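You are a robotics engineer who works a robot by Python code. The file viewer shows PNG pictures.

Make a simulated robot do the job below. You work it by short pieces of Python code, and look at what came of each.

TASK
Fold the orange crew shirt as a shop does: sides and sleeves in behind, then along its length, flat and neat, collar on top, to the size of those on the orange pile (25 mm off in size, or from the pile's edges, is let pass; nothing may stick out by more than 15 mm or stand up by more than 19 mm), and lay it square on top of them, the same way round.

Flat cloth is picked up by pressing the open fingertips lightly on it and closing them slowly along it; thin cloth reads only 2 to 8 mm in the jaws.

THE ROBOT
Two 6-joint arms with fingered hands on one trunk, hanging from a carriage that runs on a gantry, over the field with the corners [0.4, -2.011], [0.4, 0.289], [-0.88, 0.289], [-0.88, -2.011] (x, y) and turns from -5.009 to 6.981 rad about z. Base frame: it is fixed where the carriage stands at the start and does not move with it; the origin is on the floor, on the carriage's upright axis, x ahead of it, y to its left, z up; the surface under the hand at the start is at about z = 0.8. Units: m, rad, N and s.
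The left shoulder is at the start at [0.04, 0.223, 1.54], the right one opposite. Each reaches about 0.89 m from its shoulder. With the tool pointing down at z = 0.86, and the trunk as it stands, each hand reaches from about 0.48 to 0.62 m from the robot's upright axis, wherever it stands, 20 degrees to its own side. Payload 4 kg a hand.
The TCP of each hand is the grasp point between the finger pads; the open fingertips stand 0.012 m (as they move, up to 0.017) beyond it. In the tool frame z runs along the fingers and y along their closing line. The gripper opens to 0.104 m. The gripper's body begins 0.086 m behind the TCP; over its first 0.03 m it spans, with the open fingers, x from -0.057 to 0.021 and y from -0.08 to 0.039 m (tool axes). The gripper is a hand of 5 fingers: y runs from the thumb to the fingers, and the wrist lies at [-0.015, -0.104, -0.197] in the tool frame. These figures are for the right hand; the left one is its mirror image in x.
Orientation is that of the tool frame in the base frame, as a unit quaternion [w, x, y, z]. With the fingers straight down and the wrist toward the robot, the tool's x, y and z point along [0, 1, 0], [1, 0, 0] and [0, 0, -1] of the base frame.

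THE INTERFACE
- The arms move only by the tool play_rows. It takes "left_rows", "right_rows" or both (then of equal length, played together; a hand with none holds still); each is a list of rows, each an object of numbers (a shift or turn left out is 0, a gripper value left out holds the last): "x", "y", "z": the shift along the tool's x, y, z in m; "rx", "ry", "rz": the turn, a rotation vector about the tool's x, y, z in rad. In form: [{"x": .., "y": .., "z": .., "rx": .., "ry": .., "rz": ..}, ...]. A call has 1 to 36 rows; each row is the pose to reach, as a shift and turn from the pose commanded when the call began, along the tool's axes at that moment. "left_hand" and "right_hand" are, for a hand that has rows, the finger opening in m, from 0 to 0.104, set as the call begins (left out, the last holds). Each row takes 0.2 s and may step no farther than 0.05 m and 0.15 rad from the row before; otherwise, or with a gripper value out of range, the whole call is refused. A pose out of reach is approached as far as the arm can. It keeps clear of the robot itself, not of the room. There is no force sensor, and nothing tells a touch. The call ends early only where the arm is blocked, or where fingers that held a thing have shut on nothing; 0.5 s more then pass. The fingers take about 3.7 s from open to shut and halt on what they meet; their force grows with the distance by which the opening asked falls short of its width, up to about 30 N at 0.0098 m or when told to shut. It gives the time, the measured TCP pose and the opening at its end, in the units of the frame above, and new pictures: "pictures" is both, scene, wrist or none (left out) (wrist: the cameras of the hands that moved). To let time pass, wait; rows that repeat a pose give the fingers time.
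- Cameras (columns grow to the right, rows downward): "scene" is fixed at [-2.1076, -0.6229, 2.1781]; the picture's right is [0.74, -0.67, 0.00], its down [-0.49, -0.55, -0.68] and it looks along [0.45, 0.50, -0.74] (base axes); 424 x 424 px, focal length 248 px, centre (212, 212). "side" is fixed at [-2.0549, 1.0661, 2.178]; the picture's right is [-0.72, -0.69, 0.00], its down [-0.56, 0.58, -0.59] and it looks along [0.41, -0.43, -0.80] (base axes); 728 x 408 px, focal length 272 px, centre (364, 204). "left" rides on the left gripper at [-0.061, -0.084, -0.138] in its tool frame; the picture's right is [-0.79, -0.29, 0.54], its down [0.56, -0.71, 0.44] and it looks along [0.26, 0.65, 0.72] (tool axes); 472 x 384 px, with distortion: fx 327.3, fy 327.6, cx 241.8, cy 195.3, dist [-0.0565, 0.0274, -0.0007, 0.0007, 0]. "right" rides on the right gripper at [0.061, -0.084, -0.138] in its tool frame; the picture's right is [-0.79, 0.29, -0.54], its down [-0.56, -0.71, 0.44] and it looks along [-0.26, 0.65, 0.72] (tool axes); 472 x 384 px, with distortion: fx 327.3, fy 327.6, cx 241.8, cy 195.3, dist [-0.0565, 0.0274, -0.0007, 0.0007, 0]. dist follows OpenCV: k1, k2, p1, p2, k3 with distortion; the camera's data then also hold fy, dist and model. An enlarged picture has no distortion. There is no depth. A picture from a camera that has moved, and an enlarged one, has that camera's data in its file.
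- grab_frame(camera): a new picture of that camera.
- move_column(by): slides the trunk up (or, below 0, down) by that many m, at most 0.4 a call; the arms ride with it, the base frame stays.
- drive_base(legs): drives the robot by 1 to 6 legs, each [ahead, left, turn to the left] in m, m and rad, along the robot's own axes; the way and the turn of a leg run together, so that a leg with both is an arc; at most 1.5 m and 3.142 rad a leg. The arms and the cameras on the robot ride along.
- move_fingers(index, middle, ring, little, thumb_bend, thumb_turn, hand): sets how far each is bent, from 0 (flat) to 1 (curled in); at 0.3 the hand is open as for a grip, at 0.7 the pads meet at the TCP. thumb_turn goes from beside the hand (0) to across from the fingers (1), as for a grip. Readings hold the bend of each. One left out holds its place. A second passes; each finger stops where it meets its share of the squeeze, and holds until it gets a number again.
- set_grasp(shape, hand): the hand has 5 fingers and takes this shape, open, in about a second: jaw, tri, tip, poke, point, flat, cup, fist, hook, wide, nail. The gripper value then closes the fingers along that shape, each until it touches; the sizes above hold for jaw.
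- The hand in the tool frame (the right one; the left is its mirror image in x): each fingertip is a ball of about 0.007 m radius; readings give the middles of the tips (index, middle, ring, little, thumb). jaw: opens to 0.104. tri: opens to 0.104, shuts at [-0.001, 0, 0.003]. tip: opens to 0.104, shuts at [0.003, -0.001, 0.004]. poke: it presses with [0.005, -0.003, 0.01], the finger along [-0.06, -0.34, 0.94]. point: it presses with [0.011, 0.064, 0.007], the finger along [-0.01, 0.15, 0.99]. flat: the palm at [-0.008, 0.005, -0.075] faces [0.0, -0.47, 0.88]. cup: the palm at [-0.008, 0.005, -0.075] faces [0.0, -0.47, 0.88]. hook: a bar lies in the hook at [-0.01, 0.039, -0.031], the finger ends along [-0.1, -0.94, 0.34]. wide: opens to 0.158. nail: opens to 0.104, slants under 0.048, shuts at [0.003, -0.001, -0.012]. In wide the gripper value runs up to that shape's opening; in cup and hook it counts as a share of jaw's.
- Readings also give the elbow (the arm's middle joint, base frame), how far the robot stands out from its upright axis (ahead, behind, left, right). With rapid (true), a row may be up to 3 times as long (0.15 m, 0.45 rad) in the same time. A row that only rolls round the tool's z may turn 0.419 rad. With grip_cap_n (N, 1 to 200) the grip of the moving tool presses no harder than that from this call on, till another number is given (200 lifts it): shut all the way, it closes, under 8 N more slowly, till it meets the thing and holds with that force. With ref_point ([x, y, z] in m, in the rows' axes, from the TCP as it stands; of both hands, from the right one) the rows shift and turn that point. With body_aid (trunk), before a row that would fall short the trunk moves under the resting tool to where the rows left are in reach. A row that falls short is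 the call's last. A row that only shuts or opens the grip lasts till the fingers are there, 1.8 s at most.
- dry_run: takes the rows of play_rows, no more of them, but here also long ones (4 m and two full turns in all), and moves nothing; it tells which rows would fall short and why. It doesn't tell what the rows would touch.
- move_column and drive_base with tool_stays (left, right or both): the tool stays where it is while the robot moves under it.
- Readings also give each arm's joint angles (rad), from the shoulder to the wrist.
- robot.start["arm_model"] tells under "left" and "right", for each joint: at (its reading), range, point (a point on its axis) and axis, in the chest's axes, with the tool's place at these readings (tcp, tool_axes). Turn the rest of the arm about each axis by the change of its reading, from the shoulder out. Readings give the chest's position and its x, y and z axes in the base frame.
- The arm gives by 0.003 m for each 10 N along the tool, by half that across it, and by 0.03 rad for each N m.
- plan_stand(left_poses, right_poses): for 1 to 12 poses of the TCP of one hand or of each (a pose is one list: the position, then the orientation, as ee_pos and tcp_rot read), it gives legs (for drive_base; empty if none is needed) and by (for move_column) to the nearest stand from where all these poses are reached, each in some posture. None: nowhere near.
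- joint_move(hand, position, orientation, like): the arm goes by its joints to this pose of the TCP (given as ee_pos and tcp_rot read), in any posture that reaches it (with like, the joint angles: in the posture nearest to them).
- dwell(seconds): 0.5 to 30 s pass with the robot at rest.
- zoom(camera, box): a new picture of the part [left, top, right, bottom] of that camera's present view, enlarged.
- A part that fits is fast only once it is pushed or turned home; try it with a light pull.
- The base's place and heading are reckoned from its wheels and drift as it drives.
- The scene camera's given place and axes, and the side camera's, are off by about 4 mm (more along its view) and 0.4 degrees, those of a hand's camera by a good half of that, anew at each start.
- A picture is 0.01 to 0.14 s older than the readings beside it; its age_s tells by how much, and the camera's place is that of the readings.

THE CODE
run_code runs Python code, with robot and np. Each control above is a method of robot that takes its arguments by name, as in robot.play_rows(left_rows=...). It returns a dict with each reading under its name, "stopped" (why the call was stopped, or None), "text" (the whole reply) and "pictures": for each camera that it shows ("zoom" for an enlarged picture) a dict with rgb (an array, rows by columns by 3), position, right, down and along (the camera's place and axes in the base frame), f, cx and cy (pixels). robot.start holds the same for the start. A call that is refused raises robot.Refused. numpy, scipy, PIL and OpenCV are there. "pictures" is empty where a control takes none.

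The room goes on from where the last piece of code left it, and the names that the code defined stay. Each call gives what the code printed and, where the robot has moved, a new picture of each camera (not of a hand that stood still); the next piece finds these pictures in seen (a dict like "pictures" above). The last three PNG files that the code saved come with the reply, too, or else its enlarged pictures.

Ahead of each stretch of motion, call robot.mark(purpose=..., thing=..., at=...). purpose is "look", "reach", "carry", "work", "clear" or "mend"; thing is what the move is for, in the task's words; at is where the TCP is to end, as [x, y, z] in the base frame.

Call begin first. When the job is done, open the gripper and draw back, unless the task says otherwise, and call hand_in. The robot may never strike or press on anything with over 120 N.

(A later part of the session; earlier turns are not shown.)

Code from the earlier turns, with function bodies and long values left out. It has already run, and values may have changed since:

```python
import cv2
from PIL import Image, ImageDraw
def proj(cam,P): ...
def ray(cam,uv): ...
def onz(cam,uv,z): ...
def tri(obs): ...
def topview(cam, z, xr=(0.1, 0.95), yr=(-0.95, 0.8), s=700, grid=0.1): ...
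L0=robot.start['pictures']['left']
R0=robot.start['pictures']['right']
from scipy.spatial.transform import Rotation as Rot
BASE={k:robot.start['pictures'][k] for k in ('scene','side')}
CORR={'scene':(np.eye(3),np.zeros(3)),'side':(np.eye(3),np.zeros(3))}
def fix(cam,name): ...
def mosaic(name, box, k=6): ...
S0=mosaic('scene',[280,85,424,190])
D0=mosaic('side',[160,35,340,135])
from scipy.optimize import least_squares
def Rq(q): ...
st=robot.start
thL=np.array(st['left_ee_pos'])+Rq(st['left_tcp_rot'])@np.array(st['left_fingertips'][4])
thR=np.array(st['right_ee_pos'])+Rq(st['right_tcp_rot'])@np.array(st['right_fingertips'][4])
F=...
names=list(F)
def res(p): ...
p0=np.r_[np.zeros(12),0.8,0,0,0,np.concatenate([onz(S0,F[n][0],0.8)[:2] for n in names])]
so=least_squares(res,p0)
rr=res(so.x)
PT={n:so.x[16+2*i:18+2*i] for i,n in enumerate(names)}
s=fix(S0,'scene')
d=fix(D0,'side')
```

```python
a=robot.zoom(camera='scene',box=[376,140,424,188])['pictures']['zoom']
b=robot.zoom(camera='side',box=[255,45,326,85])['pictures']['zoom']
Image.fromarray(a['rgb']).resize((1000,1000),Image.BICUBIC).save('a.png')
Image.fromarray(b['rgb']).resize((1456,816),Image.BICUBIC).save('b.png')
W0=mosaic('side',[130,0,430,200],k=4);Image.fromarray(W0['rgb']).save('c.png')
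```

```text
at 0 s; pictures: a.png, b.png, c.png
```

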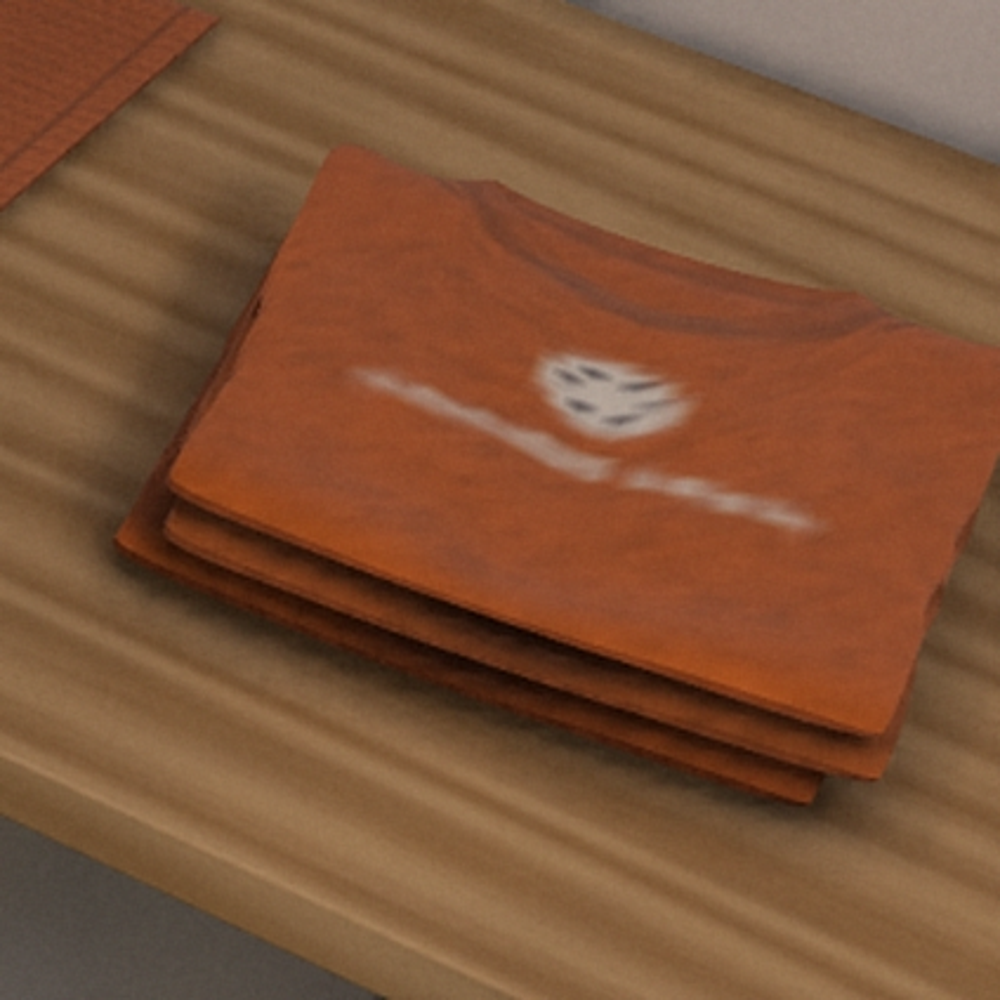

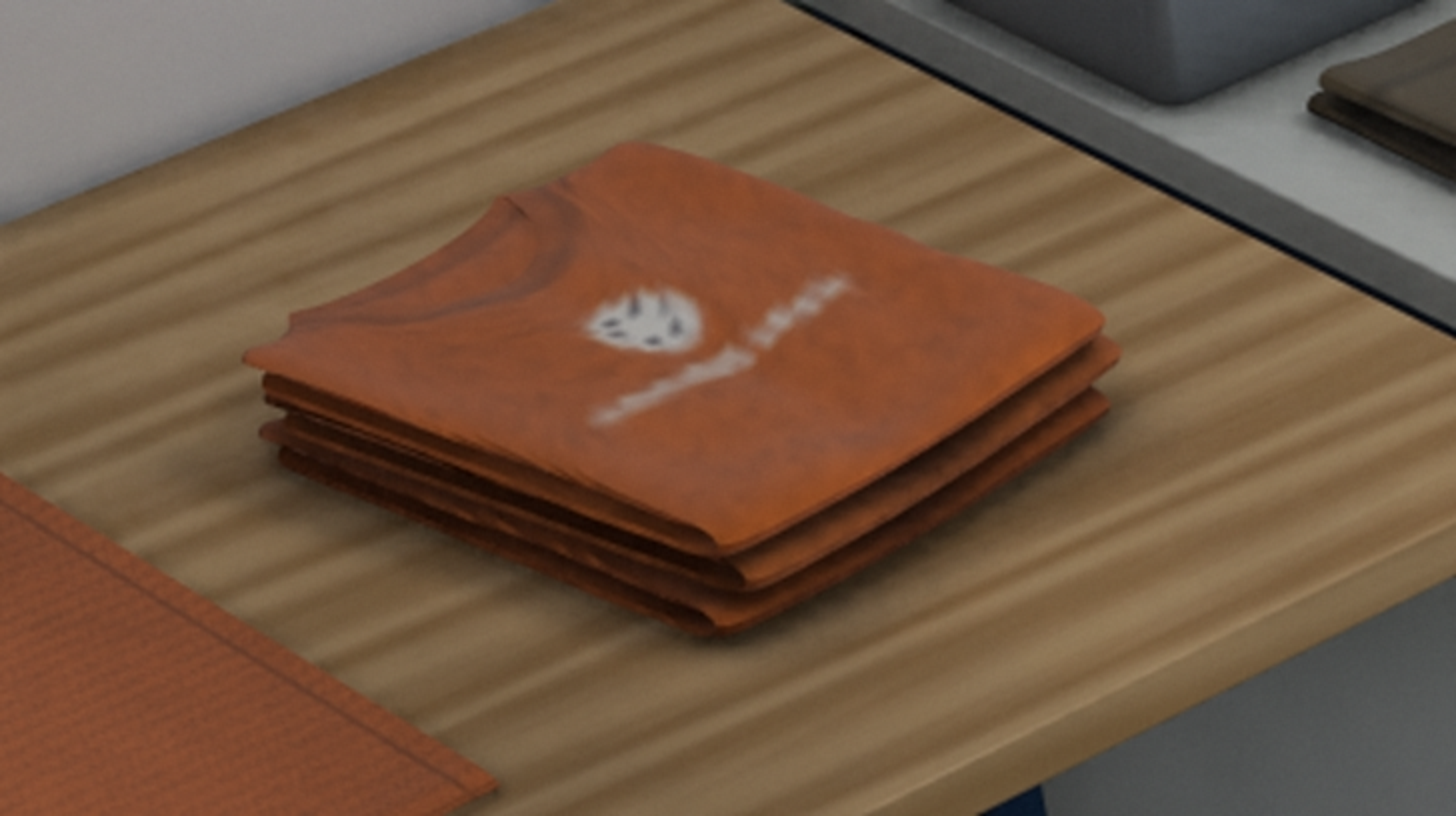

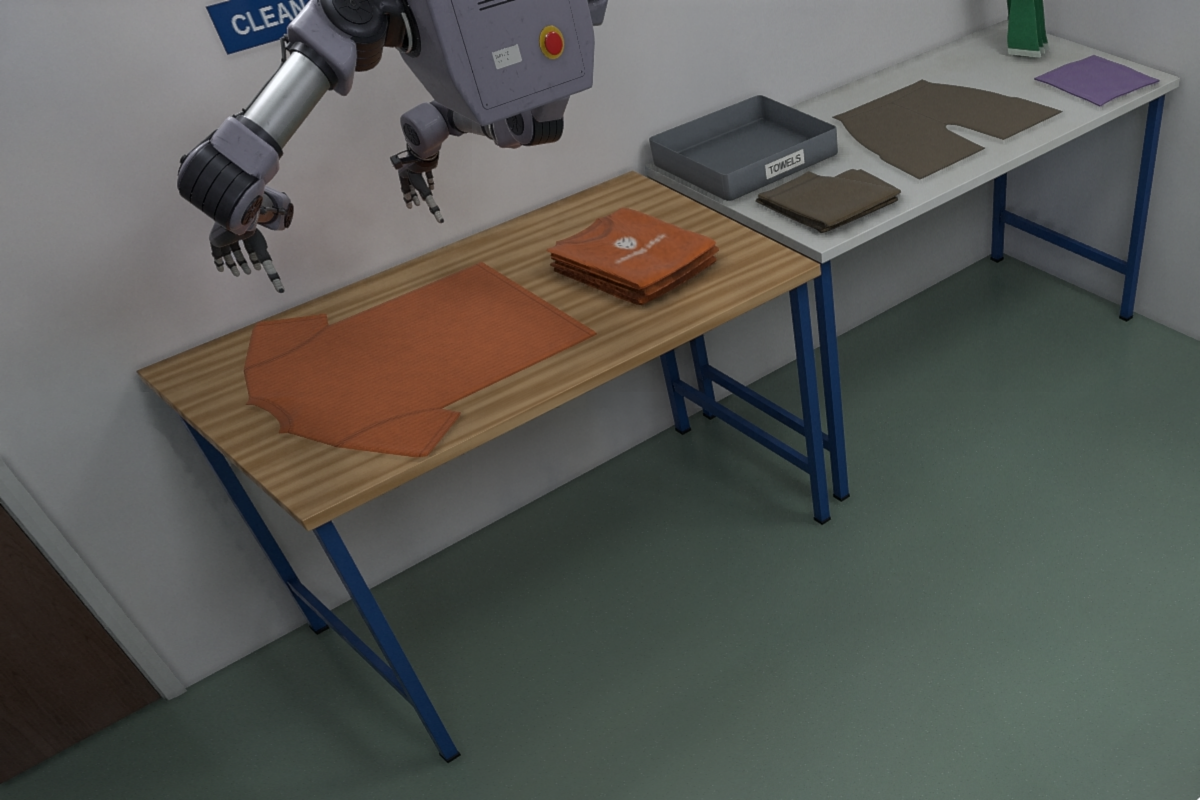

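```python
A=fix(a,'scene');B=fix(b,'side')
pp={'shL':((338,146),(243,356)),'coL':((497,180),(289,315)),'coR':((857,292),(497,197)),'BL':((168,485),(722,556)),'BR':((882,735),(1103,320)),
'mBL':((163,540),(748,590)),'mBR':((880,778),(1121,350)),'bBL':((114,543),(720,632)),'bBR':((812,803),(1110,405)),'logo':((612,436),(668,347))}
u=np.array([np.cos(np.radians(9.5)),np.sin(np.radians(9.5))]);v=np.array([-u[1],u[0]])
for k,(p,q) in pp.items():
    P,e=tri([(A,np.array(p)*0.424),(B,np.array(q)/2)]);print(k,P,round(e[0],4),round(P[:2]@u,4),round(P[:2]@v,4))
P=onz(B,(635/2,141/2),0.853);print('shR',P,P[:2]@u,P[:2]@v)
w=fix(W0,'side')
print('wall foot',[onz(w,p,0) for p in [(190,686),(500,525),(990,256)]])
AM=robot.start['arm_model']
def fk(side,q,full=False):
    m=AM[side];R=np.eye(3);t=np.zeros(3);pts=[];axs=[]
    for i in range(7):
        ax=np.array(m['axis'][i]);pt=np.array(m['point'][i])
        pts.append(R@pt+t)
        if i==2: axs.append(np.zeros(3));continue
        ax=ax/np.linalg.norm(ax);axs.append(R@ax)
        Ri=Rot.from_rotvec(ax*(q[i]-m['at'][i])).as_matrix()
        t=t+R@(pt-Ri@pt);R=R@Ri
    p=R@np.array(m['tcp'])+t;T=R@Rot.from_matrix(np.array(m['tool_axes']).T).as_matrix()
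    return (p,T,np.array(pts),np.array(axs)) if full else (p,T)
IDX=[0,1,3,4,5,6]
def ik(side,p,T,q0,it=60,lim=True):
    q=np.array(q0,float);rg=np.array(AM[side]['range'])
    for _ in range(it):
        pc,Tc,pts,axs=fk(side,q,True)
        e=np.r_[p-pc,0.3*Rot.from_matrix(T@Tc.T).as_rotvec()]
        if np.linalg.norm(e)<1e-4:break
        J=np.array([np.r_[np.cross(axs[i],pc-pts[i]),0.3*axs[i]] for i in IDX]).T
        dq=J.T@np.linalg.solve(J@J.T+1e-4*np.eye(6),e)
        dq*=min(1,0.4/np.abs(dq).max())
        q[IDX]+=dq
        if lim:q=np.clip(q,rg[:,0],rg[:,1])
    return q,np.linalg.norm(e)
for sd in('left','right'):
    p,T,pts,axs=fk(sd,st[sd+'_joint angles'],True);print(p+st['chest position'],st[sd+'_ee_pos']);print(pts+st['chest position'])
    print(fk(sd,np.zeros(7),True))
```

```text
shL [ 0.5305 -0.2521  0.8547] 0.0012 0.4816 -0.3362
coL [ 0.5822 -0.3084  0.8395] 0.0004 0.5233 -0.4002
coR [ 0.6057 -0.4513  0.8408] 0.0002 0.5229 -0.5451
BL [ 0.2286 -0.3072  0.8444] 0.0002 0.1748 -0.3407
BR [ 0.2691 -0.5719  0.8468] 0.0006 0.171 -0.6085
mBL [ 0.2279 -0.317   0.8231] 0.0013 0.1725 -0.3503
mBR [ 0.2705 -0.5807  0.8289] 0.0005 0.1709 -0.6173
bBL [ 0.234  -0.3005  0.808 ] 0.0002 0.1812 -0.335
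bBR [ 0.2684 -0.5672  0.808 ] 0.0001 0.1711 -0.6037
logo [ 0.4209 -0.4191  0.8371] 0.0008 0.3459 -0.4828
shR [ 0.5794 -0.5217  0.853 ] 0.4853959537908936 -0.6101324003889934
wall foot [array([0.8608, 0.976 , 0.    ]), array([0.8353, 0.0056, 0.    ]), array([ 0.8548, -2.3067,  0.    ])]
[0.356  0.4365 1.102 ] [0.3558, 0.436, 1.1019]
[[ 0.04    0.1523  1.5404]
 [ 0.04    0.223   1.5404]
 [ 0.0116  0.3171  1.5089]
 [-0.0322  0.5367  1.415 ]
 [ 0.0493  0.513   1.356 ]
 [ 0.2519  0.4514  1.2994]
 [ 0.2849  0.4514  1.2554]]
(array([ 0.0048,  0.2706, -0.8734]), array([[ 0.0003,  0.7986, -0.6019],
       [ 1.    , -0.0002,  0.0002],
       [ 0.0001, -0.6019, -0.7986]]), array([[ 0.04  ,  0.1523,  0.    ],
       [ 0.04  ,  0.223 ,  0.    ],
       [ 0.04  ,  0.2231, -0.1032],
       [ 0.0703,  0.223 , -0.3442],
       [ 0.04  ,  0.223 , -0.443 ],
       [ 0.04  ,  0.2856, -0.653 ],
       [ 0.04  ,  0.2856, -0.708 ]]), array([[ 0.    , -1.    ,  0.    ],
       [ 1.    ,  0.    ,  0.    ],
       [ 0.    ,  0.    ,  0.    ],
       [-0.0001, -1.    , -0.    ],
       [ 0.    , -0.0001,  1.    ],
       [-0.0002, -1.    , -0.0001],
       [ 0.    , -0.0001,  1.    ]]))
[ 0.6228 -0.0301  0.9939] [0.6225, -0.0308, 0.9934]
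[[ 0.04   -0.1524  1.5404]
 [ 0.04   -0.223   1.5404]
 [ 0.0874 -0.2009  1.4514]
 [ 0.2246 -0.1496  1.2579]
 [ 0.3185 -0.1323  1.2182]
 [ 0.5178 -0.0453  1.1909]
 [ 0.551  -0.0452  1.1471]]
(array([ 0.0046, -0.2707, -0.8734]), array([[ 0.    ,  0.7986, -0.6018],
       [ 1.    , -0.0001, -0.0001],
       [-0.0001, -0.6018, -0.7986]]), array([[ 0.04  , -0.1524,  0.    ],
       [ 0.04  , -0.223 ,  0.    ],
       [ 0.0401, -0.223 , -0.1032],
       [ 0.0703, -0.223 , -0.3441],
       [ 0.0399, -0.223 , -0.4429],
       [ 0.0398, -0.2856, -0.653 ],
       [ 0.0399, -0.2857, -0.708 ]]), array([[ 0.    , -1.    ,  0.    ],
       [-1.    ,  0.    ,  0.    ],
       [ 0.    ,  0.    ,  0.    ],
       [ 0.0001, -1.    ,  0.0001],
       [-0.    , -0.0001, -1.    ],
       [-0.0001, -1.    ,  0.0002],
       [ 0.    , -0.0002, -1.    ]]))
at 0 s; pictures: none, as the robot has not moved
```

```python
def Tdown(yaw=0,pitch=0,roll=0):
    # yaw about base z; pitch>0: fingers point ahead (about tool x); roll about the closing line
    T0=np.array([[0,1,0],[1,0,0],[0,0,-1.]]).T
    return Rot.from_euler('z',yaw,degrees=True).as_matrix()@Rot.from_euler('y',-pitch,degrees=True).as_matrix()@Rot.from_euler('x',roll,degrees=True).as_matrix()@T0
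def tochest(stand,p,T):
    x,y,h,cz=stand;Rz=Rot.from_euler('z',h).as_matrix()
    return Rz.T@(np.array(p)-[x,y,cz]),Rz.T@T
def allik(side,p,T,n=24,seed=0):
    rng=np.random.default_rng(seed);rg=np.array(AM[side]['range']);S=[]
    for _ in range(n):
        q,e=ik(side,p,T,rng.uniform(rg[:,0],rg[:,1]))
        if e<1e-3 and not any(np.abs(q-s).max()<0.05 for s in S):S.append(q)
    return S
def manip(side,q):
    pc,Tc,pts,axs=fk(side,q,True)
    J=np.array([np.r_[np.cross(axs[i],pc-pts[i]),0.3*axs[i]] for i in IDX]).T
    return np.linalg.svd(J)[1][-1]
def margin(side,q):
    rg=np.array(AM[side]['range'])[IDX];return np.minimum(q[IDX]-rg[:,0],rg[:,1]-q[IDX]).min()
import time;t0=time.time()
for dz in(-0.68,-0.58,-0.48,-0.38):
  for x in(0.25,0.35,0.45,0.55,0.65,0.75):
    S=allik('left',np.array([x,0.25,dz]),Tdown(),n=10)
    print(dz,x,[(list(q[IDX].round(2)),round(manip('left',q),3)) for q in S].__repr__().replace('np.float64',''))
print(time.time()-t0)
```

```text
-0.68 0.25 [([(-0.54), (-0.06), (1.62), (-0.05), (-0.43), (-0.01)], (0.076))]
-0.68 0.35 [([(-0.29), (-0.05), (1.47), (-0.06), (-0.54), (0.01)], (0.086))]
-0.68 0.45 [([(-0.01), (0.21), (1.15), (-2.8), (0.51), (2.97)], (0.064)), ([(-0.01), (-0.04), (1.21), (-0.06), (-0.56), (0.03)], (0.083))]
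-0.68 0.55 [([(0.35), (0.17), (0.66), (-2.71), (0.39), (2.79)], (0.04)), ([(0.34), (-0.03), (0.74), (-0.08), (-0.44), (0.06)], (0.061))]
-0.68 0.65 []
-0.68 0.75 []
-0.58 0.25 [([(-0.67), (-0.09), (2.03), (-0.03), (-0.72), (-0.06)], (0.125))]
-0.58 0.35 [([(-0.38), (-0.07), (1.88), (-0.05), (-0.86), (-0.03)], (0.125))]
-0.58 0.45 [([(-0.09), (-0.06), (1.64), (-0.05), (-0.9), (-0.01)], (0.125))]
-0.58 0.55 [([(0.2), (-0.04), (1.29), (-0.05), (-0.85), (0.02)], (0.118))]
-0.58 0.65 [([(0.59), (0.17), (0.65), (-2.84), (0.61), (2.9)], (0.057)), ([(0.58), (-0.03), (0.71), (-0.06), (-0.65), (0.04)], (0.068))]
-0.58 0.75 []
-0.48 0.25 [([(-0.7), (-0.14), (2.38), (-0.04), (-1.03), (-0.12)], (0.085))]
-0.48 0.35 [([(-0.37), (0.53), (2.15), (-2.84), (1.09), (-2.82)], (0.104)), ([(-0.37), (-0.11), (2.21), (-0.06), (-1.18), (-0.07)], (0.102))]
-0.48 0.45 [([(-0.08), (-0.08), (1.95), (-0.06), (-1.23), (-0.03)], (0.123))]
-0.48 0.55 [([(0.2), (-0.06), (1.62), (-0.06), (-1.18), (-0.0)], (0.139))]
-0.48 0.65 [([(0.51), (-0.04), (1.16), (-0.05), (-1.03), (0.02)], (0.121))]
-0.48 0.75 []
-0.38 0.25 []
-0.38 0.35 [([(-0.25), (0.75), (2.39), (-2.69), (1.37), (-2.61)], (0.072)), ([(-0.24), (-0.16), (2.46), (-0.1), (-1.56), (-0.13)], (0.067))]
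-0.38 0.45 [([(0.04), (0.5), (2.11), (-2.73), (1.45), (-2.89)], (0.1)), ([(0.04), (-0.11), (2.18), (-0.09), (-1.57), (-0.06)], (0.095))]
-0.38 0.55 [([(0.29), (-0.07), (1.84), (-0.07), (-1.48), (-0.02)], (0.128))]
-0.38 0.65 [([(0.56), (-0.05), (1.41), (-0.05), (-1.32), (0.01)], (0.143))]
-0.38 0.75 [([(0.93), (-0.03), (0.73), (-0.04), (-1.01), (0.03)], (0.067))]
5.20864200592041
at 0 s; pictures: none, as the robot has not moved
```

```python
def quat(T):
    x,y,z,w=Rot.from_matrix(T).as_quat();return [w,x,y,z]
def check(side,stand,poses,q0=None,verbose=True):
    q=np.array([0,0,0,1.6,0,-0.9,0.]) if q0 is None else np.array(q0,float);out=[]
    for p,T in poses:
        q,e=ik(side,*tochest(stand,p,T),q);
        pts=fk(side,q,True)[2];Rz=Rot.from_euler('z',stand[2]).as_matrix()
        el=Rz@pts[3]+[stand[0],stand[1],stand[3]]
        out.append((e,margin(side,q),manip(side,q),q.copy(),el))
        if verbose:print(side,np.round(p,3),'e %.4f m %.2f sv %.3f'%out[-1][:3],q[IDX].round(2),el.round(2))
    return out
stand1=(-0.10,0.12,0,1.38);XF1=0.322
def arc(xf,r,y,sgn,k=0.85,n=9,z0=0.813):
    return [(np.array([xf-sgn*r*np.cos(f),y,z0+k*r*np.sin(f)]),Tdown()) for f in np.linspace(0,np.pi,n)]
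oL=check('left',stand1,arc(XF1,0.195,0.37,1));oR=check('right',stand1,arc(XF1,0.07,-0.13,1))
qa=np.array(st['right_joint angles']);qb=ik('right',np.array([0.35,-0.25,-0.51]),Tdown(),oR[0][3])[0]
for s_ in np.linspace(0,1,9):
    p,T=fk('right',qa+(qb-qa)*s_);print((p+[-0.1,0.12,1.54]).round(3),T[:,2].round(2))
```

```text
left [0.127 0.37  0.813] e 0.0000 m 0.31 sv 0.124 [-0.74 -0.1   2.1  -0.03 -0.72 -0.07] [-0.27  0.31  1.11]
left [0.142 0.37  0.876] e 0.0001 m 0.20 sv 0.095 [-0.73 -0.13  2.31 -0.03 -0.93 -0.11] [-0.27  0.3   1.11]
left [0.184 0.37  0.93 ] e 0.0000 m 0.09 sv 0.078 [-0.57 -0.15  2.42 -0.06 -1.2  -0.12] [-0.22  0.29  1.08]
left [0.247 0.37  0.966] e 0.0000 m 0.13 sv 0.077 [-0.31 -0.15  2.39 -0.08 -1.42 -0.11] [-0.14  0.29  1.05]
left [0.322 0.37  0.979] e 0.0000 m 0.29 sv 0.092 [-0.07 -0.11  2.22 -0.08 -1.5  -0.07] [-0.05  0.3   1.04]
left [0.397 0.37  0.966] e 0.0001 m 0.32 sv 0.119 [ 0.11 -0.08  1.96 -0.07 -1.43 -0.03] [0.01 0.32 1.04]
left [0.46 0.37 0.93] e 0.0001 m 0.34 sv 0.140 [ 0.25 -0.06  1.66 -0.06 -1.26 -0.01] [0.05 0.32 1.05]
left [0.502 0.37  0.876] e 0.0000 m 0.36 sv 0.133 [ 0.35 -0.05  1.33 -0.05 -1.04  0.01] [0.09 0.33 1.07]
left [0.517 0.37  0.813] e 0.0000 m 0.36 sv 0.104 [ 0.42 -0.04  1.02 -0.05 -0.8   0.03] [0.11 0.33 1.08]
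right [ 0.252 -0.13   0.813] e 0.0000 m 0.32 sv 0.126 [-0.38 -0.08  1.92 -0.05 -0.9  -0.03] [-0.16 -0.08  1.05]
right [ 0.257 -0.13   0.836] e 0.0000 m 0.32 sv 0.124 [-0.37 -0.08  1.99 -0.05 -0.98 -0.04] [-0.16 -0.07  1.05]
right [ 0.273 -0.13   0.855] e 0.0000 m 0.31 sv 0.122 [-0.32 -0.09  2.02 -0.06 -1.05 -0.04] [-0.14 -0.07  1.05]
right [ 0.295 -0.13   0.868] e 0.0000 m 0.32 sv 0.121 [-0.25 -0.09  2.01 -0.06 -1.11 -0.04] [-0.12 -0.07  1.04]
right [ 0.322 -0.13   0.872] e 0.0000 m 0.32 sv 0.125 [-0.17 -0.08  1.95 -0.06 -1.13 -0.03] [-0.09 -0.08  1.04]
right [ 0.349 -0.13   0.868] e 0.0000 m 0.33 sv 0.129 [-0.1  -0.07  1.87 -0.06 -1.12 -0.02] [-0.06 -0.08  1.04]
right [ 0.371 -0.13   0.855] e 0.0000 m 0.34 sv 0.132 [-0.04 -0.07  1.76 -0.06 -1.08 -0.01] [-0.04 -0.08  1.04]
right [ 0.387 -0.13   0.836] e 0.0000 m 0.34 sv 0.132 [ 0.01 -0.06  1.65 -0.06 -1.01 -0.01] [-0.03 -0.08  1.04]
right [ 0.392 -0.13   0.813] e 0.0000 m 0.35 sv 0.127 [ 0.02 -0.05  1.56 -0.06 -0.94  0.  ] [-0.02 -0.08  1.04]
[0.523 0.09  0.993] [ 0.  0. -1.]
[0.553 0.032 1.007] [ 0.32 -0.09 -0.94]
[ 0.564 -0.002  1.041] [ 0.6  -0.12 -0.79]
[ 0.55  -0.008  1.074] [ 0.77 -0.03 -0.64]
[0.516 0.001 1.086] [ 0.8   0.13 -0.58]
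[0.464 0.004 1.074] [ 0.7   0.25 -0.67]
[ 0.4   -0.015  1.047] [ 0.5   0.26 -0.83]
[ 0.328 -0.062  1.027] [ 0.25  0.15 -0.96]
[ 0.25 -0.13  1.03] [ 0.  0. -1.]
at 0 s; pictures: none, as the robot has not moved
```

```python
from scipy.spatial.transform import Slerp
LAST={'r':st};CMD={}
def meas(sd,r=None):
    r=r or LAST['r'];return np.array(r[sd+'_ee_pos']),Rq(r[sd+'_tcp_rot'])
def sync(r,sides=('left','right')):
    LAST['r']=r
    for sd in sides:CMD[sd]=meas(sd,r)
def show(r):
    print('t',r['t'],'stopped',r['stopped'],'chest',r['chest position'],'base',r['robot x, y, heading'])
    for sd in('left','right'):
        p,T=meas(sd,r);tips=p+np.array(r[sd+'_fingertips'])@T.T
        print(' ',sd,p,'dev',((p-CMD[sd][0])*1000).round(1),'rot',Rot.from_matrix(T@CMD[sd][1].T).as_rotvec().round(3),'w',r[sd+'_gripper_width'],'bend',r[sd+'_bend'],'tipz',(tips[:,2]-0.007).round(4))
def torows(sd,poses):
    p0,T0=CMD[sd];rows=[]
    for p,T in poses:
        d=T0.T@(np.array(p)-p0);w=Rot.from_matrix(T0.T@T).as_rotvec()
        rows.append(dict(zip(('x','y','z','rx','ry','rz'),map(float,np.r_[d,w]))))
    return rows
def line(a,b,n,ease=True):
    S=Slerp([0,1],Rot.from_matrix([a[1],b[1]]));out=[]
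    for i in range(1,n+1):
        s=i/n
        if ease:s=0.5*s+0.5*(3*s*s-2*s**3)
        out.append((np.array(a[0])+(np.array(b[0])-a[0])*s,S(min(1,s)).as_matrix()))
    return out
def play(L=None,R=None,lh=None,rh=None,pictures=None,quiet=False,**kw):
    if L:kw['left_rows']=torows('left',L)
    if R:kw['right_rows']=torows('right',R)
    if lh is not None:kw['left_hand']=lh
    if rh is not None:kw['right_hand']=rh
    if pictures:kw['pictures']=pictures
    r=robot.play_rows(**kw);LAST['r']=r
    if L:CMD['left']=(np.array(L[-1][0]),L[-1][1])
    if R:CMD['right']=(np.array(R[-1][0]),R[-1][1])
    if r['stopped']:print(r['text'])
    if not quiet:show(r)
    return r
def grab(c):return robot.grab_frame(camera=c)['pictures'][c]
robot.mark(purpose='reach',thing='orange crew shirt: near sleeve and near hem corner',at=[0.122,0.368,0.86])
r=robot.drive_base(legs=[[-0.10,0.12,0]]);sync(r);show(r)
L1=grab('left');R1=grab('right')
r=robot.joint_move(hand='right',position=[0.25,-0.13,1.03],orientation=quat(Tdown()),like=[float(x) for x in qb]);sync(r);show(r)
R2=grab('right')
r=play(L=line(CMD['left'],([0.122,0.368,1.03],Tdown()),10),R=line(CMD['right'],([0.25,-0.13,1.03],Tdown()),10),lh=0.05,rh=0.05)
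L3=grab('left');R3=grab('right')
r=robot.move_column(by=-0.165);sync(r);show(r);print(r['text'])
L4=grab('left');R4=grab('right')
```

```text
t 1.6 stopped None chest [-0.0983, 0.1186, 1.5404] base [-0.0997, 0.1188, 0.002]
  left [0.2566 0.5553 1.1019] dev [0. 0. 0.] rot [0. 0. 0.] w 0.1037 bend [0.3, 0.3, 0.3, 0.3, 0.3, 0.98] tipz [1.0919 1.091  1.0948 1.1121 1.093 ]
  right [0.5243 0.089  0.9934] dev [0. 0. 0.] rot [0. 0. 0.] w 0.1037 bend [0.3, 0.3, 0.3, 0.3, 0.3, 0.98] tipz [0.9834 0.9823 0.9869 1.0046 0.9846]
t 5.8 stopped None chest [-0.0985, 0.119, 1.5403] base [-0.1, 0.1193, 0.002]
  left [0.2565 0.5557 1.102 ] dev [0. 0. 0.] rot [0. 0. 0.] w 0.1037 bend [0.3, 0.3, 0.3, 0.3, 0.3, 0.98] tipz [1.092  1.0911 1.0949 1.1122 1.0931]
  right [ 0.2493 -0.1296  1.0298] dev [0. 0. 0.] rot [0. 0. 0.] w 0.1037 bend [0.3, 0.3, 0.3, 0.3, 0.3, 0.98] tipz [1.0196 1.0184 1.0229 1.0405 1.0213]
t 8.3 stopped None chest [-0.0985, 0.119, 1.5403] base [-0.1, 0.1193, 0.002]
  left [0.1216 0.3679 1.0296] dev [-0.4 -0.1 -0.4] rot [-0.     0.003 -0.   ] w 0.0495 bend [0.51, 0.51, 0.51, 0.51, 0.51, 1.0] tipz [1.0187 1.0191 1.0226 1.0338 1.02  ]
  right [ 0.2502 -0.1299  1.0297] dev [ 0.2  0.1 -0.3] rot [-0.003 -0.006  0.   ] w 0.0497 bend [0.51, 0.51, 0.51, 0.51, 0.51, 1.0] tipz [1.0188 1.0184 1.0225 1.0355 1.02  ]
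t 10.8 stopped None chest [-0.0986, 0.119, 1.3755] base [-0.1, 0.1193, 0.002]
  left [0.1213 0.3681 0.8658] dev [0. 0. 0.] rot [0. 0. 0.] w 0.0495 bend [0.51, 0.51, 0.51, 0.51, 0.51, 1.0] tipz [0.855  0.8553 0.8588 0.87   0.8561]
  right [ 0.2506 -0.13    0.8656] dev [0. 0. 0.] rot [0. 0. 0.] w 0.0497 bend [0.51, 0.51, 0.51, 0.51, 0.51, 1.0] tipz [0.8547 0.8543 0.8584 0.8714 0.8559]
t: 10.8
left_ee_pos: [0.1213, 0.3681, 0.8658]
left_tcp_rot: [0.0, 0.707, 0.707, -0.001]
left_gripper_width: 0.0495
left_shape: jaw
left_bend: [0.51, 0.51, 0.51, 0.51, 0.51, 1.0]
left_fingertips: [[-0.0081, 0.0321, 0.0038], [0.0105, 0.0316, 0.0034], [0.0285, 0.0324, -0.0001], [0.0502, 0.0315, -0.0113], [0.0001, -0.0335, 0.0027]]
left_joint angles: [-0.799, -0.134, 0.0, 2.316, -0.019, -0.871, -0.12]
left_elbow: [-0.282, 0.296, 1.116]
right_ee_pos: [0.2506, -0.13, 0.8656]
right_tcp_rot: [0.003, 0.707, 0.707, 0.001]
right_gripper_width: 0.0497
right_shape: jaw
right_bend: [0.51, 0.51, 0.51, 0.51, 0.51, 1.0]
right_fingertips: [[0.0076, 0.0313, 0.0041], [-0.0102, 0.0317, 0.0045], [-0.0291, 0.032, 0.0005], [-0.0501, 0.0319, -0.0125], [0.0006, -0.0326, 0.0025]]
right_joint angles: [-0.394, -0.105, 0.0, 2.117, -0.065, -1.07, -0.059]
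right_elbow: [-0.162, -0.068, 1.048]
trunk travel left (down, up): [-0.548, 0.252]
robot x, y, heading: [-0.1, 0.1193, 0.002]
stands out: [0.42, 0.25, 0.31, 0.31]
chest position: [-0.0986, 0.119, 1.3755]
chest axes: [[1.0, 0.0019, 0.0], [-0.0019, 1.0, 0.0], [0.0, 0.0, 1.0]]
at 11 s; pictures: scene, right, left, side
```

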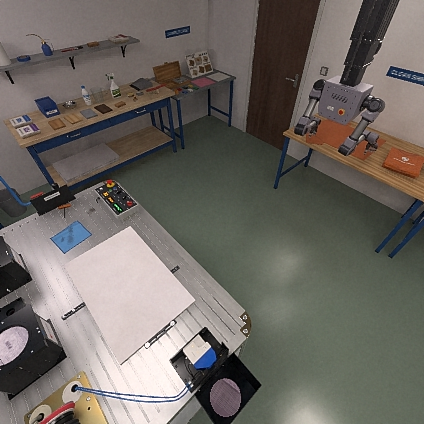

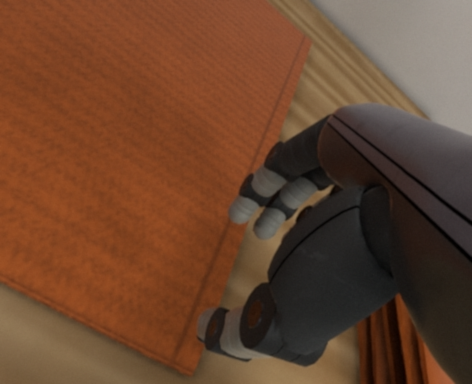

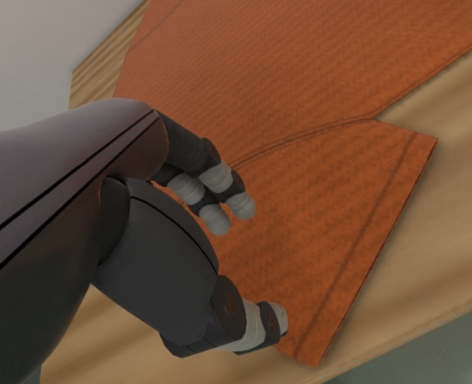

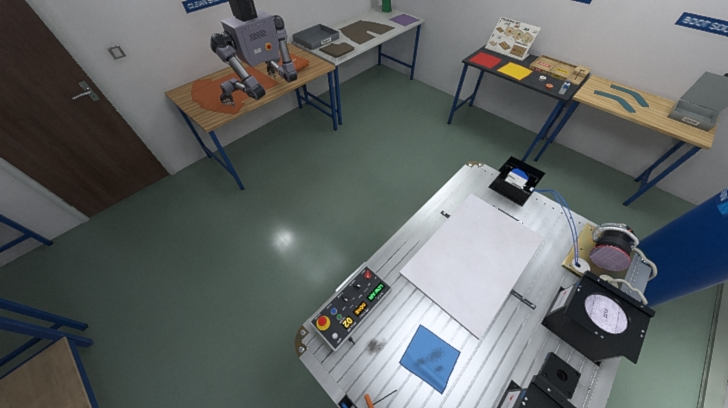

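```python
def hcat(ims):
    H=max(i.size[1] for i in ims);o=Image.new('RGB',(sum(i.size[0] for i in ims),H));x=0
    for i in ims:o.paste(i,(x,0));x+=i.size[0]
    return o
hcat([topview(c,0.802,xr=(0.03,0.38),yr=(0.15,0.5),s=2000,grid=0.05) for c in(L3,L4)]).save('a.png')
hcat([topview(c,0.802,xr=(0.15,0.75),yr=(-0.3,0.0),s=1600,grid=0.05) for c in(R1,R3,R4)]).save('b.png')
```

```text
at 11 s; pictures: a.png, b.png
```

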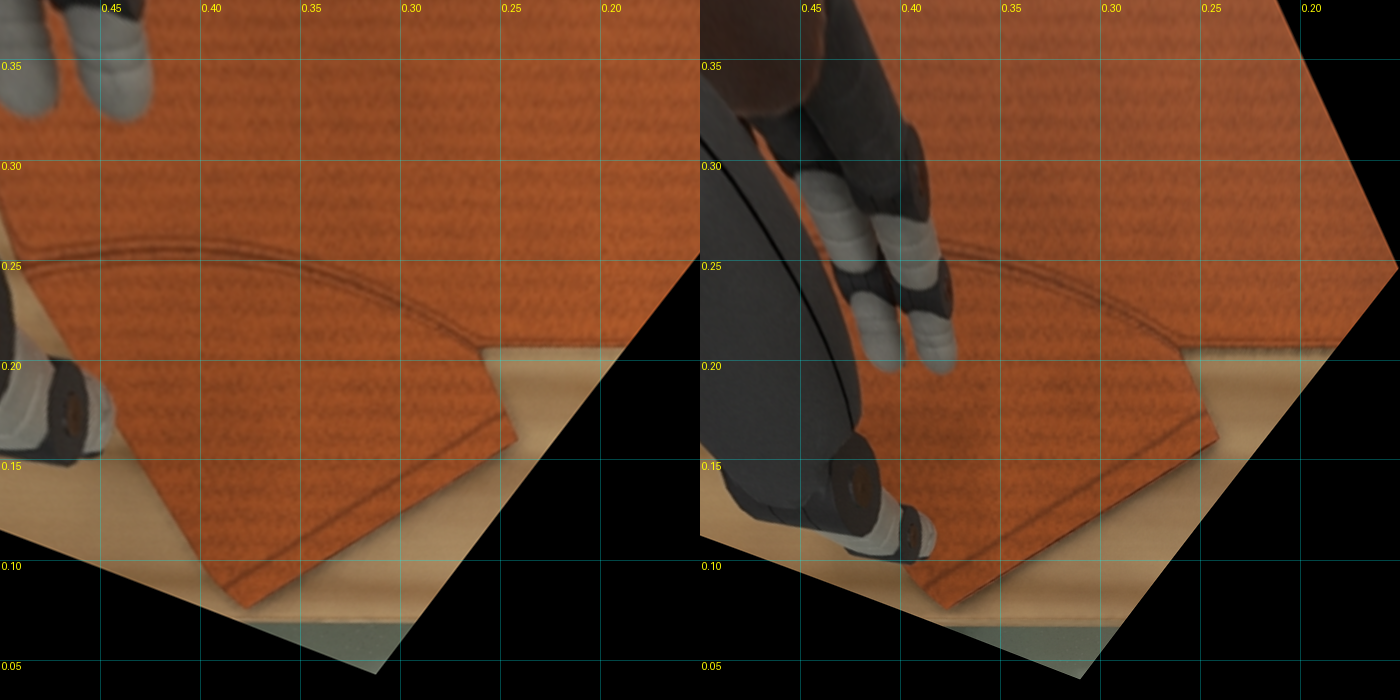

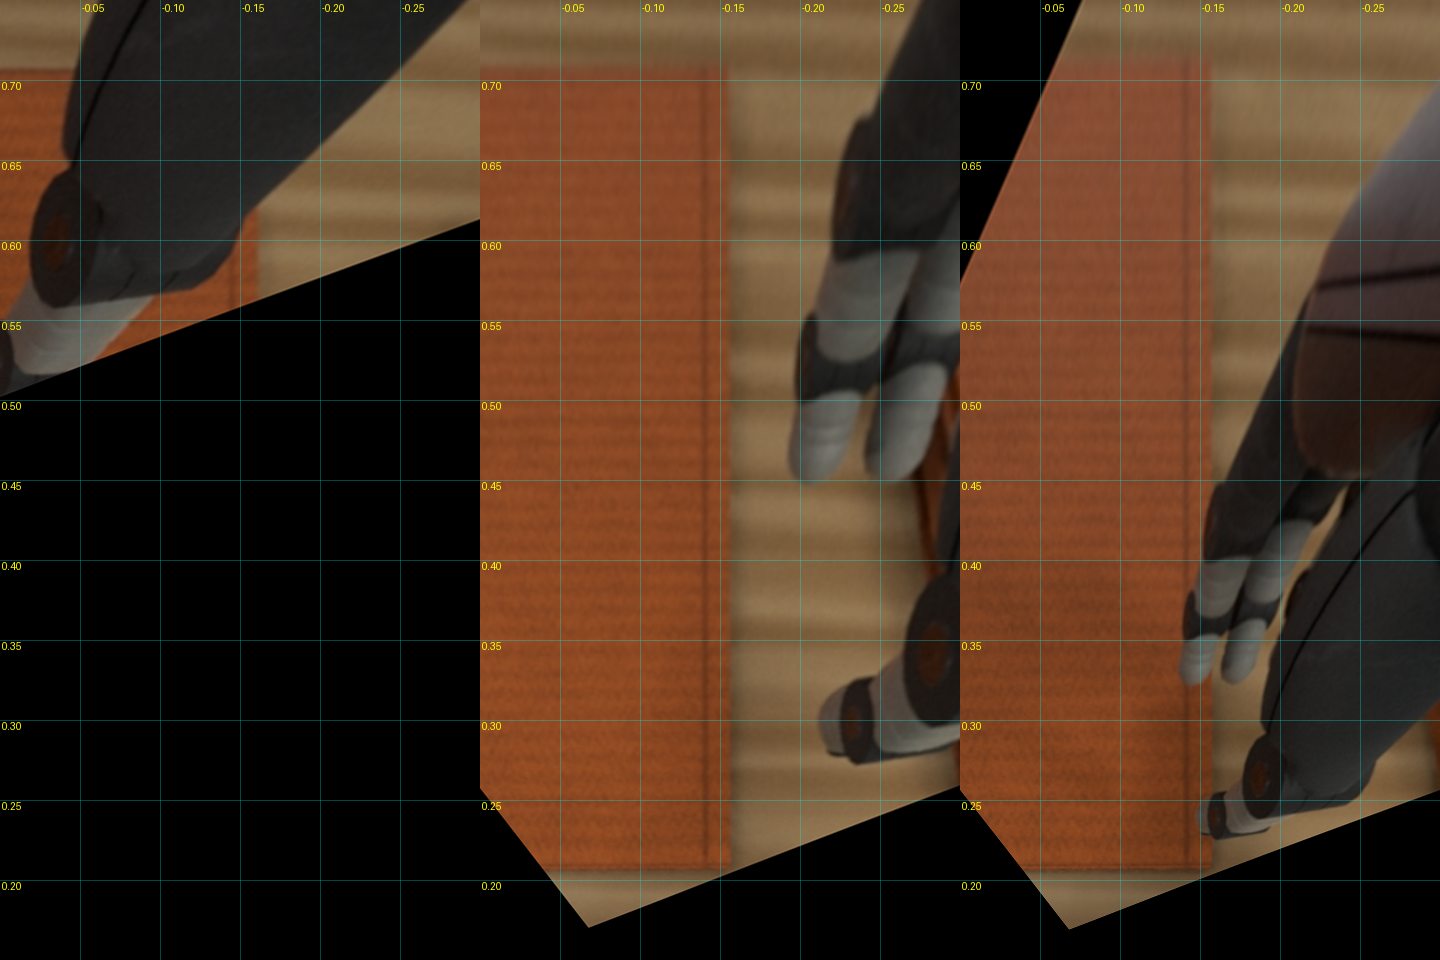

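```python
robot.mark(purpose='reach',thing='orange crew shirt: near sleeve and near hem corner',at=[0.123,0.374,0.811])
T1=Tdown(pitch=1)
def desc(sd,p,T,n=5):
    a=line(CMD[sd],(np.array(p)+[0,0,0.006],T),n);return a+line(a[-1],(p,T),2,False)
r=play(L=desc('left',[0.123,0.374,0.811],T1),R=desc('right',[0.247,-0.133,0.811],T1))
print(r['left_fingertips'],r['right_fingertips'])
```

```text
t 12.4 stopped None chest [-0.0984, 0.119, 1.3758] base [-0.1001, 0.1193, 0.002]
  left [0.1236 0.3745 0.8127] dev [0.6 0.5 1.7] rot [0.004 0.002 0.003] w 0.0499 bend [0.51, 0.51, 0.51, 0.51, 0.51, 1.0] tipz [0.8024 0.8028 0.8064 0.8177 0.8025]
  right [ 0.2472 -0.133   0.8135] dev [0.2 0.  2.5] rot [0.004 0.005 0.   ] w 0.0499 bend [0.51, 0.52, 0.51, 0.51, 0.51, 1.0] tipz [0.8026 0.8039 0.8063 0.8192 0.8036]
[[-0.0081, 0.0321, 0.0038], [0.0105, 0.0316, 0.0034], [0.0285, 0.0324, -0.0001], [0.0502, 0.0315, -0.0113], [0.0001, -0.0335, 0.0027]] [[0.0075, 0.0307, 0.0043], [-0.0093, 0.0311, 0.003], [-0.0291, 0.032, 0.0005], [-0.0501, 0.0319, -0.0125], [0.0003, -0.0346, 0.0025]]
at 13 s; pictures: scene, right, left, side
```

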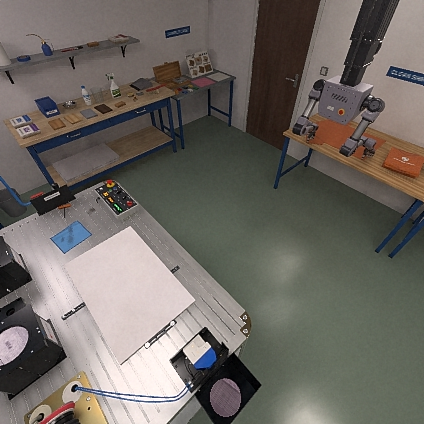

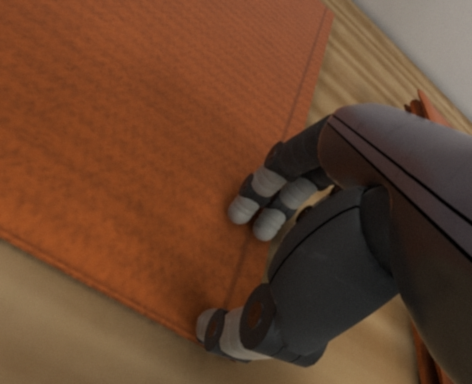

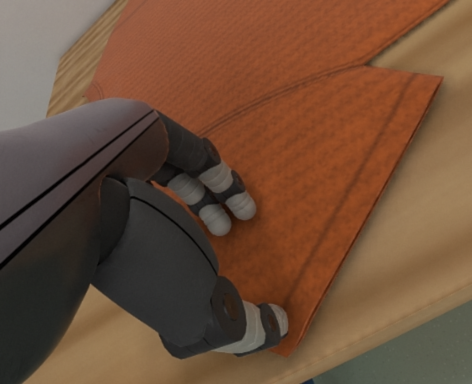

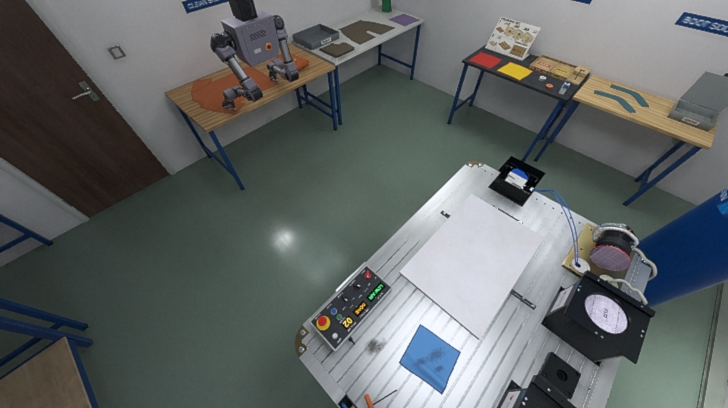

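```python
robot.mark(purpose='reach',thing='orange crew shirt: pinch near sleeve and near hem corner',at=[0.145,0.374,0.811])
def shift(sd,d,n=8,hold=3):
    a=line(CMD[sd],(CMD[sd][0]+np.array(d),CMD[sd][1]),n,False);return a+[a[-1]]*hold
r=play(L=shift('left',[0.022,0,0]),R=shift('right',[0.022,0,0.0005]),lh=0,rh=0)
print(r['left_fingertips'],r['right_fingertips'])
def hz(box=(130,130,366,322)):
    l=robot.zoom(camera='left',box=[150,170,386,362])['pictures']['zoom'];rr=robot.zoom(camera='right',box=[96,170,332,362])['pictures']['zoom']
    hcat([Image.fromarray(x['rgb']).resize((708,576),Image.BICUBIC) for x in(l,rr)]).save('h.png')
hz()
```

```text
t 15.5 stopped None chest [-0.0982, 0.119, 1.3755] base [-0.1001, 0.1193, 0.002]
  left [0.1473 0.374  0.8131] dev [2.3 0.  2.1] rot [-0.    -0.005  0.003] w 0.0 bend [0.7, 0.71, 0.72, 0.72, 0.7, 1.0] tipz [0.8028 0.8021 0.805  0.8184 0.8018]
  right [ 0.2699 -0.1325  0.8143] dev [0.9 0.5 2.8] rot [0.001 0.002 0.   ] w 0.0 bend [0.7, 0.7, 0.72, 0.72, 0.7, 1.0] tipz [0.8035 0.803  0.8065 0.8197 0.8032]
[[-0.0057, 0.0035, 0.0034], [0.01, 0.002, 0.004], [0.0261, -0.0009, 0.0011], [0.0434, 0.0012, -0.0123], [0.001, -0.0101, 0.0041]] [[0.0068, 0.003, 0.0039], [-0.0099, 0.0058, 0.0044], [-0.026, 0.0001, 0.0008], [-0.0427, 0.0015, -0.0124], [-0.0012, -0.0121, 0.0039]]
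at 16 s; pictures: scene, right, left, side, h.png
```

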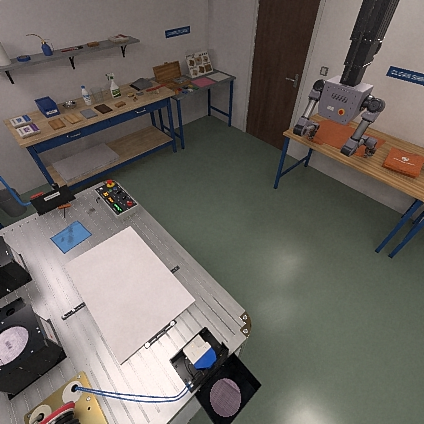

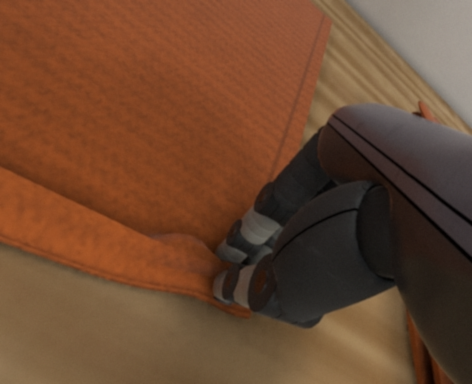

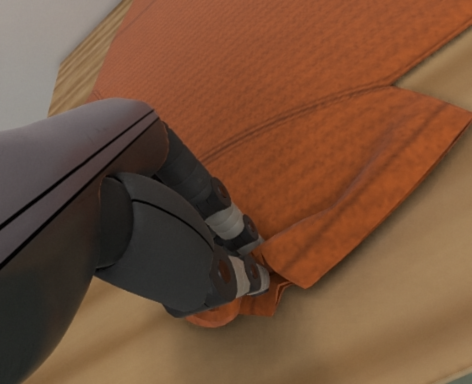

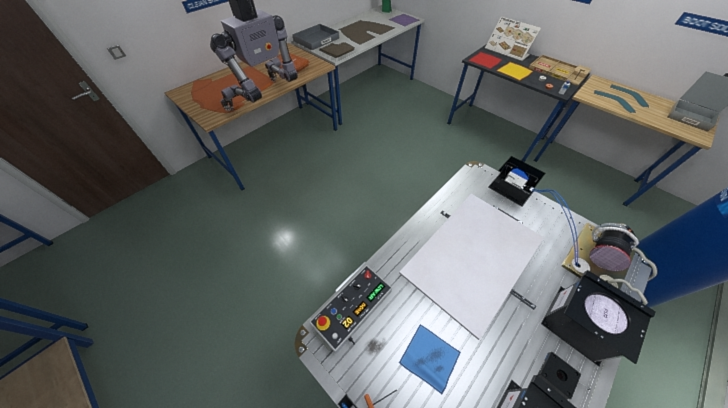

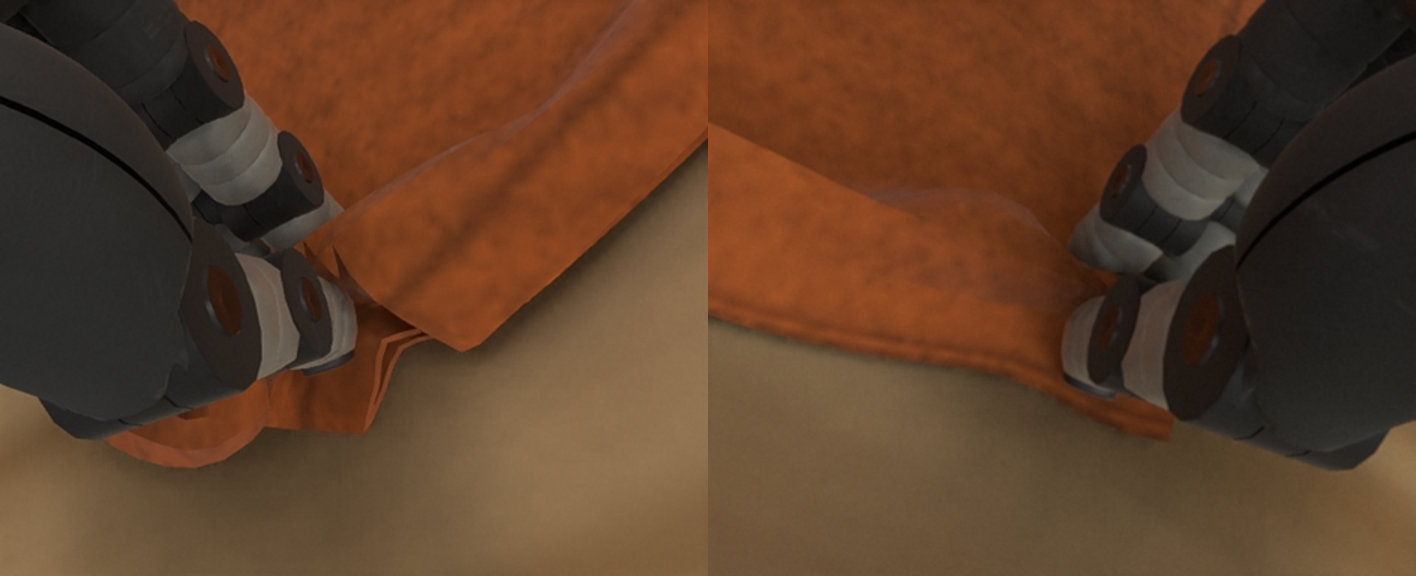

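```python
robot.mark(purpose='work',thing='orange crew shirt: fold the near side and sleeve in',at=[0.496,0.374,0.825])
def arcpath(p0,p1,h,T0,T1_,fs):
    p0=np.array(p0);p1=np.array(p1);S=Slerp([0,1],Rot.from_matrix([T0,T1_]));out=[]
    for f in fs:
        s=(1-np.cos(f))/2;p=p0+(p1-p0)*s;p[2]+=h*np.sin(f);out.append((p,S(min(1,max(0,f/np.pi))).as_matrix()))
    return out
aL=(CMD['left'][0].copy(),[0.496,0.374,0.826],0.15,T1,Tdown(pitch=-10));aR=(CMD['right'][0].copy(),[0.373,-0.133,0.822],0.048,T1,Tdown(pitch=-10))
fs=np.linspace(0,np.pi,25)[1:]
oL=check('left',(-0.0985,0.119,0,1.3755),arcpath(*aL,fs),verbose=False);print(max(o[0] for o in oL),min(o[1] for o in oL),min(o[2] for o in oL))
r=play(L=arcpath(*aL,fs[:7]),R=arcpath(*aR,fs[:7]))
hz()
def look(name='side',box=None):
    c=fix(mosaic(name,box or ([165,45,325,125] if name=='side' else [290,105,424,185])),name);return c
Image.fromarray(look()['rgb']).save('a.png')
```

```text
7.909392433269035e-06 0.1273619444740426 0.07818983103934914
t 18.0 stopped None chest [-0.0986, 0.119, 1.3755] base [-0.1001, 0.1193, 0.002]
  left [0.2139 0.3736 0.9319] dev [ 0.2 -0.4 -1. ] rot [ 0.001  0.002 -0.003] w 0.0 bend [0.7, 0.71, 0.72, 0.72, 0.7, 1.0] tipz [0.9214 0.9208 0.9239 0.9372 0.9212]
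  right [ 0.2889 -0.133   0.8511] dev [-0.4  0.  -0.5] rot [-0.003  0.004 -0.003] w 0.0 bend [0.7, 0.7, 0.72, 0.72, 0.7, 1.0] tipz [0.8401 0.839  0.8434 0.8565 0.8393]
at 19 s; pictures: scene, right, left, side, h.png, a.png
```

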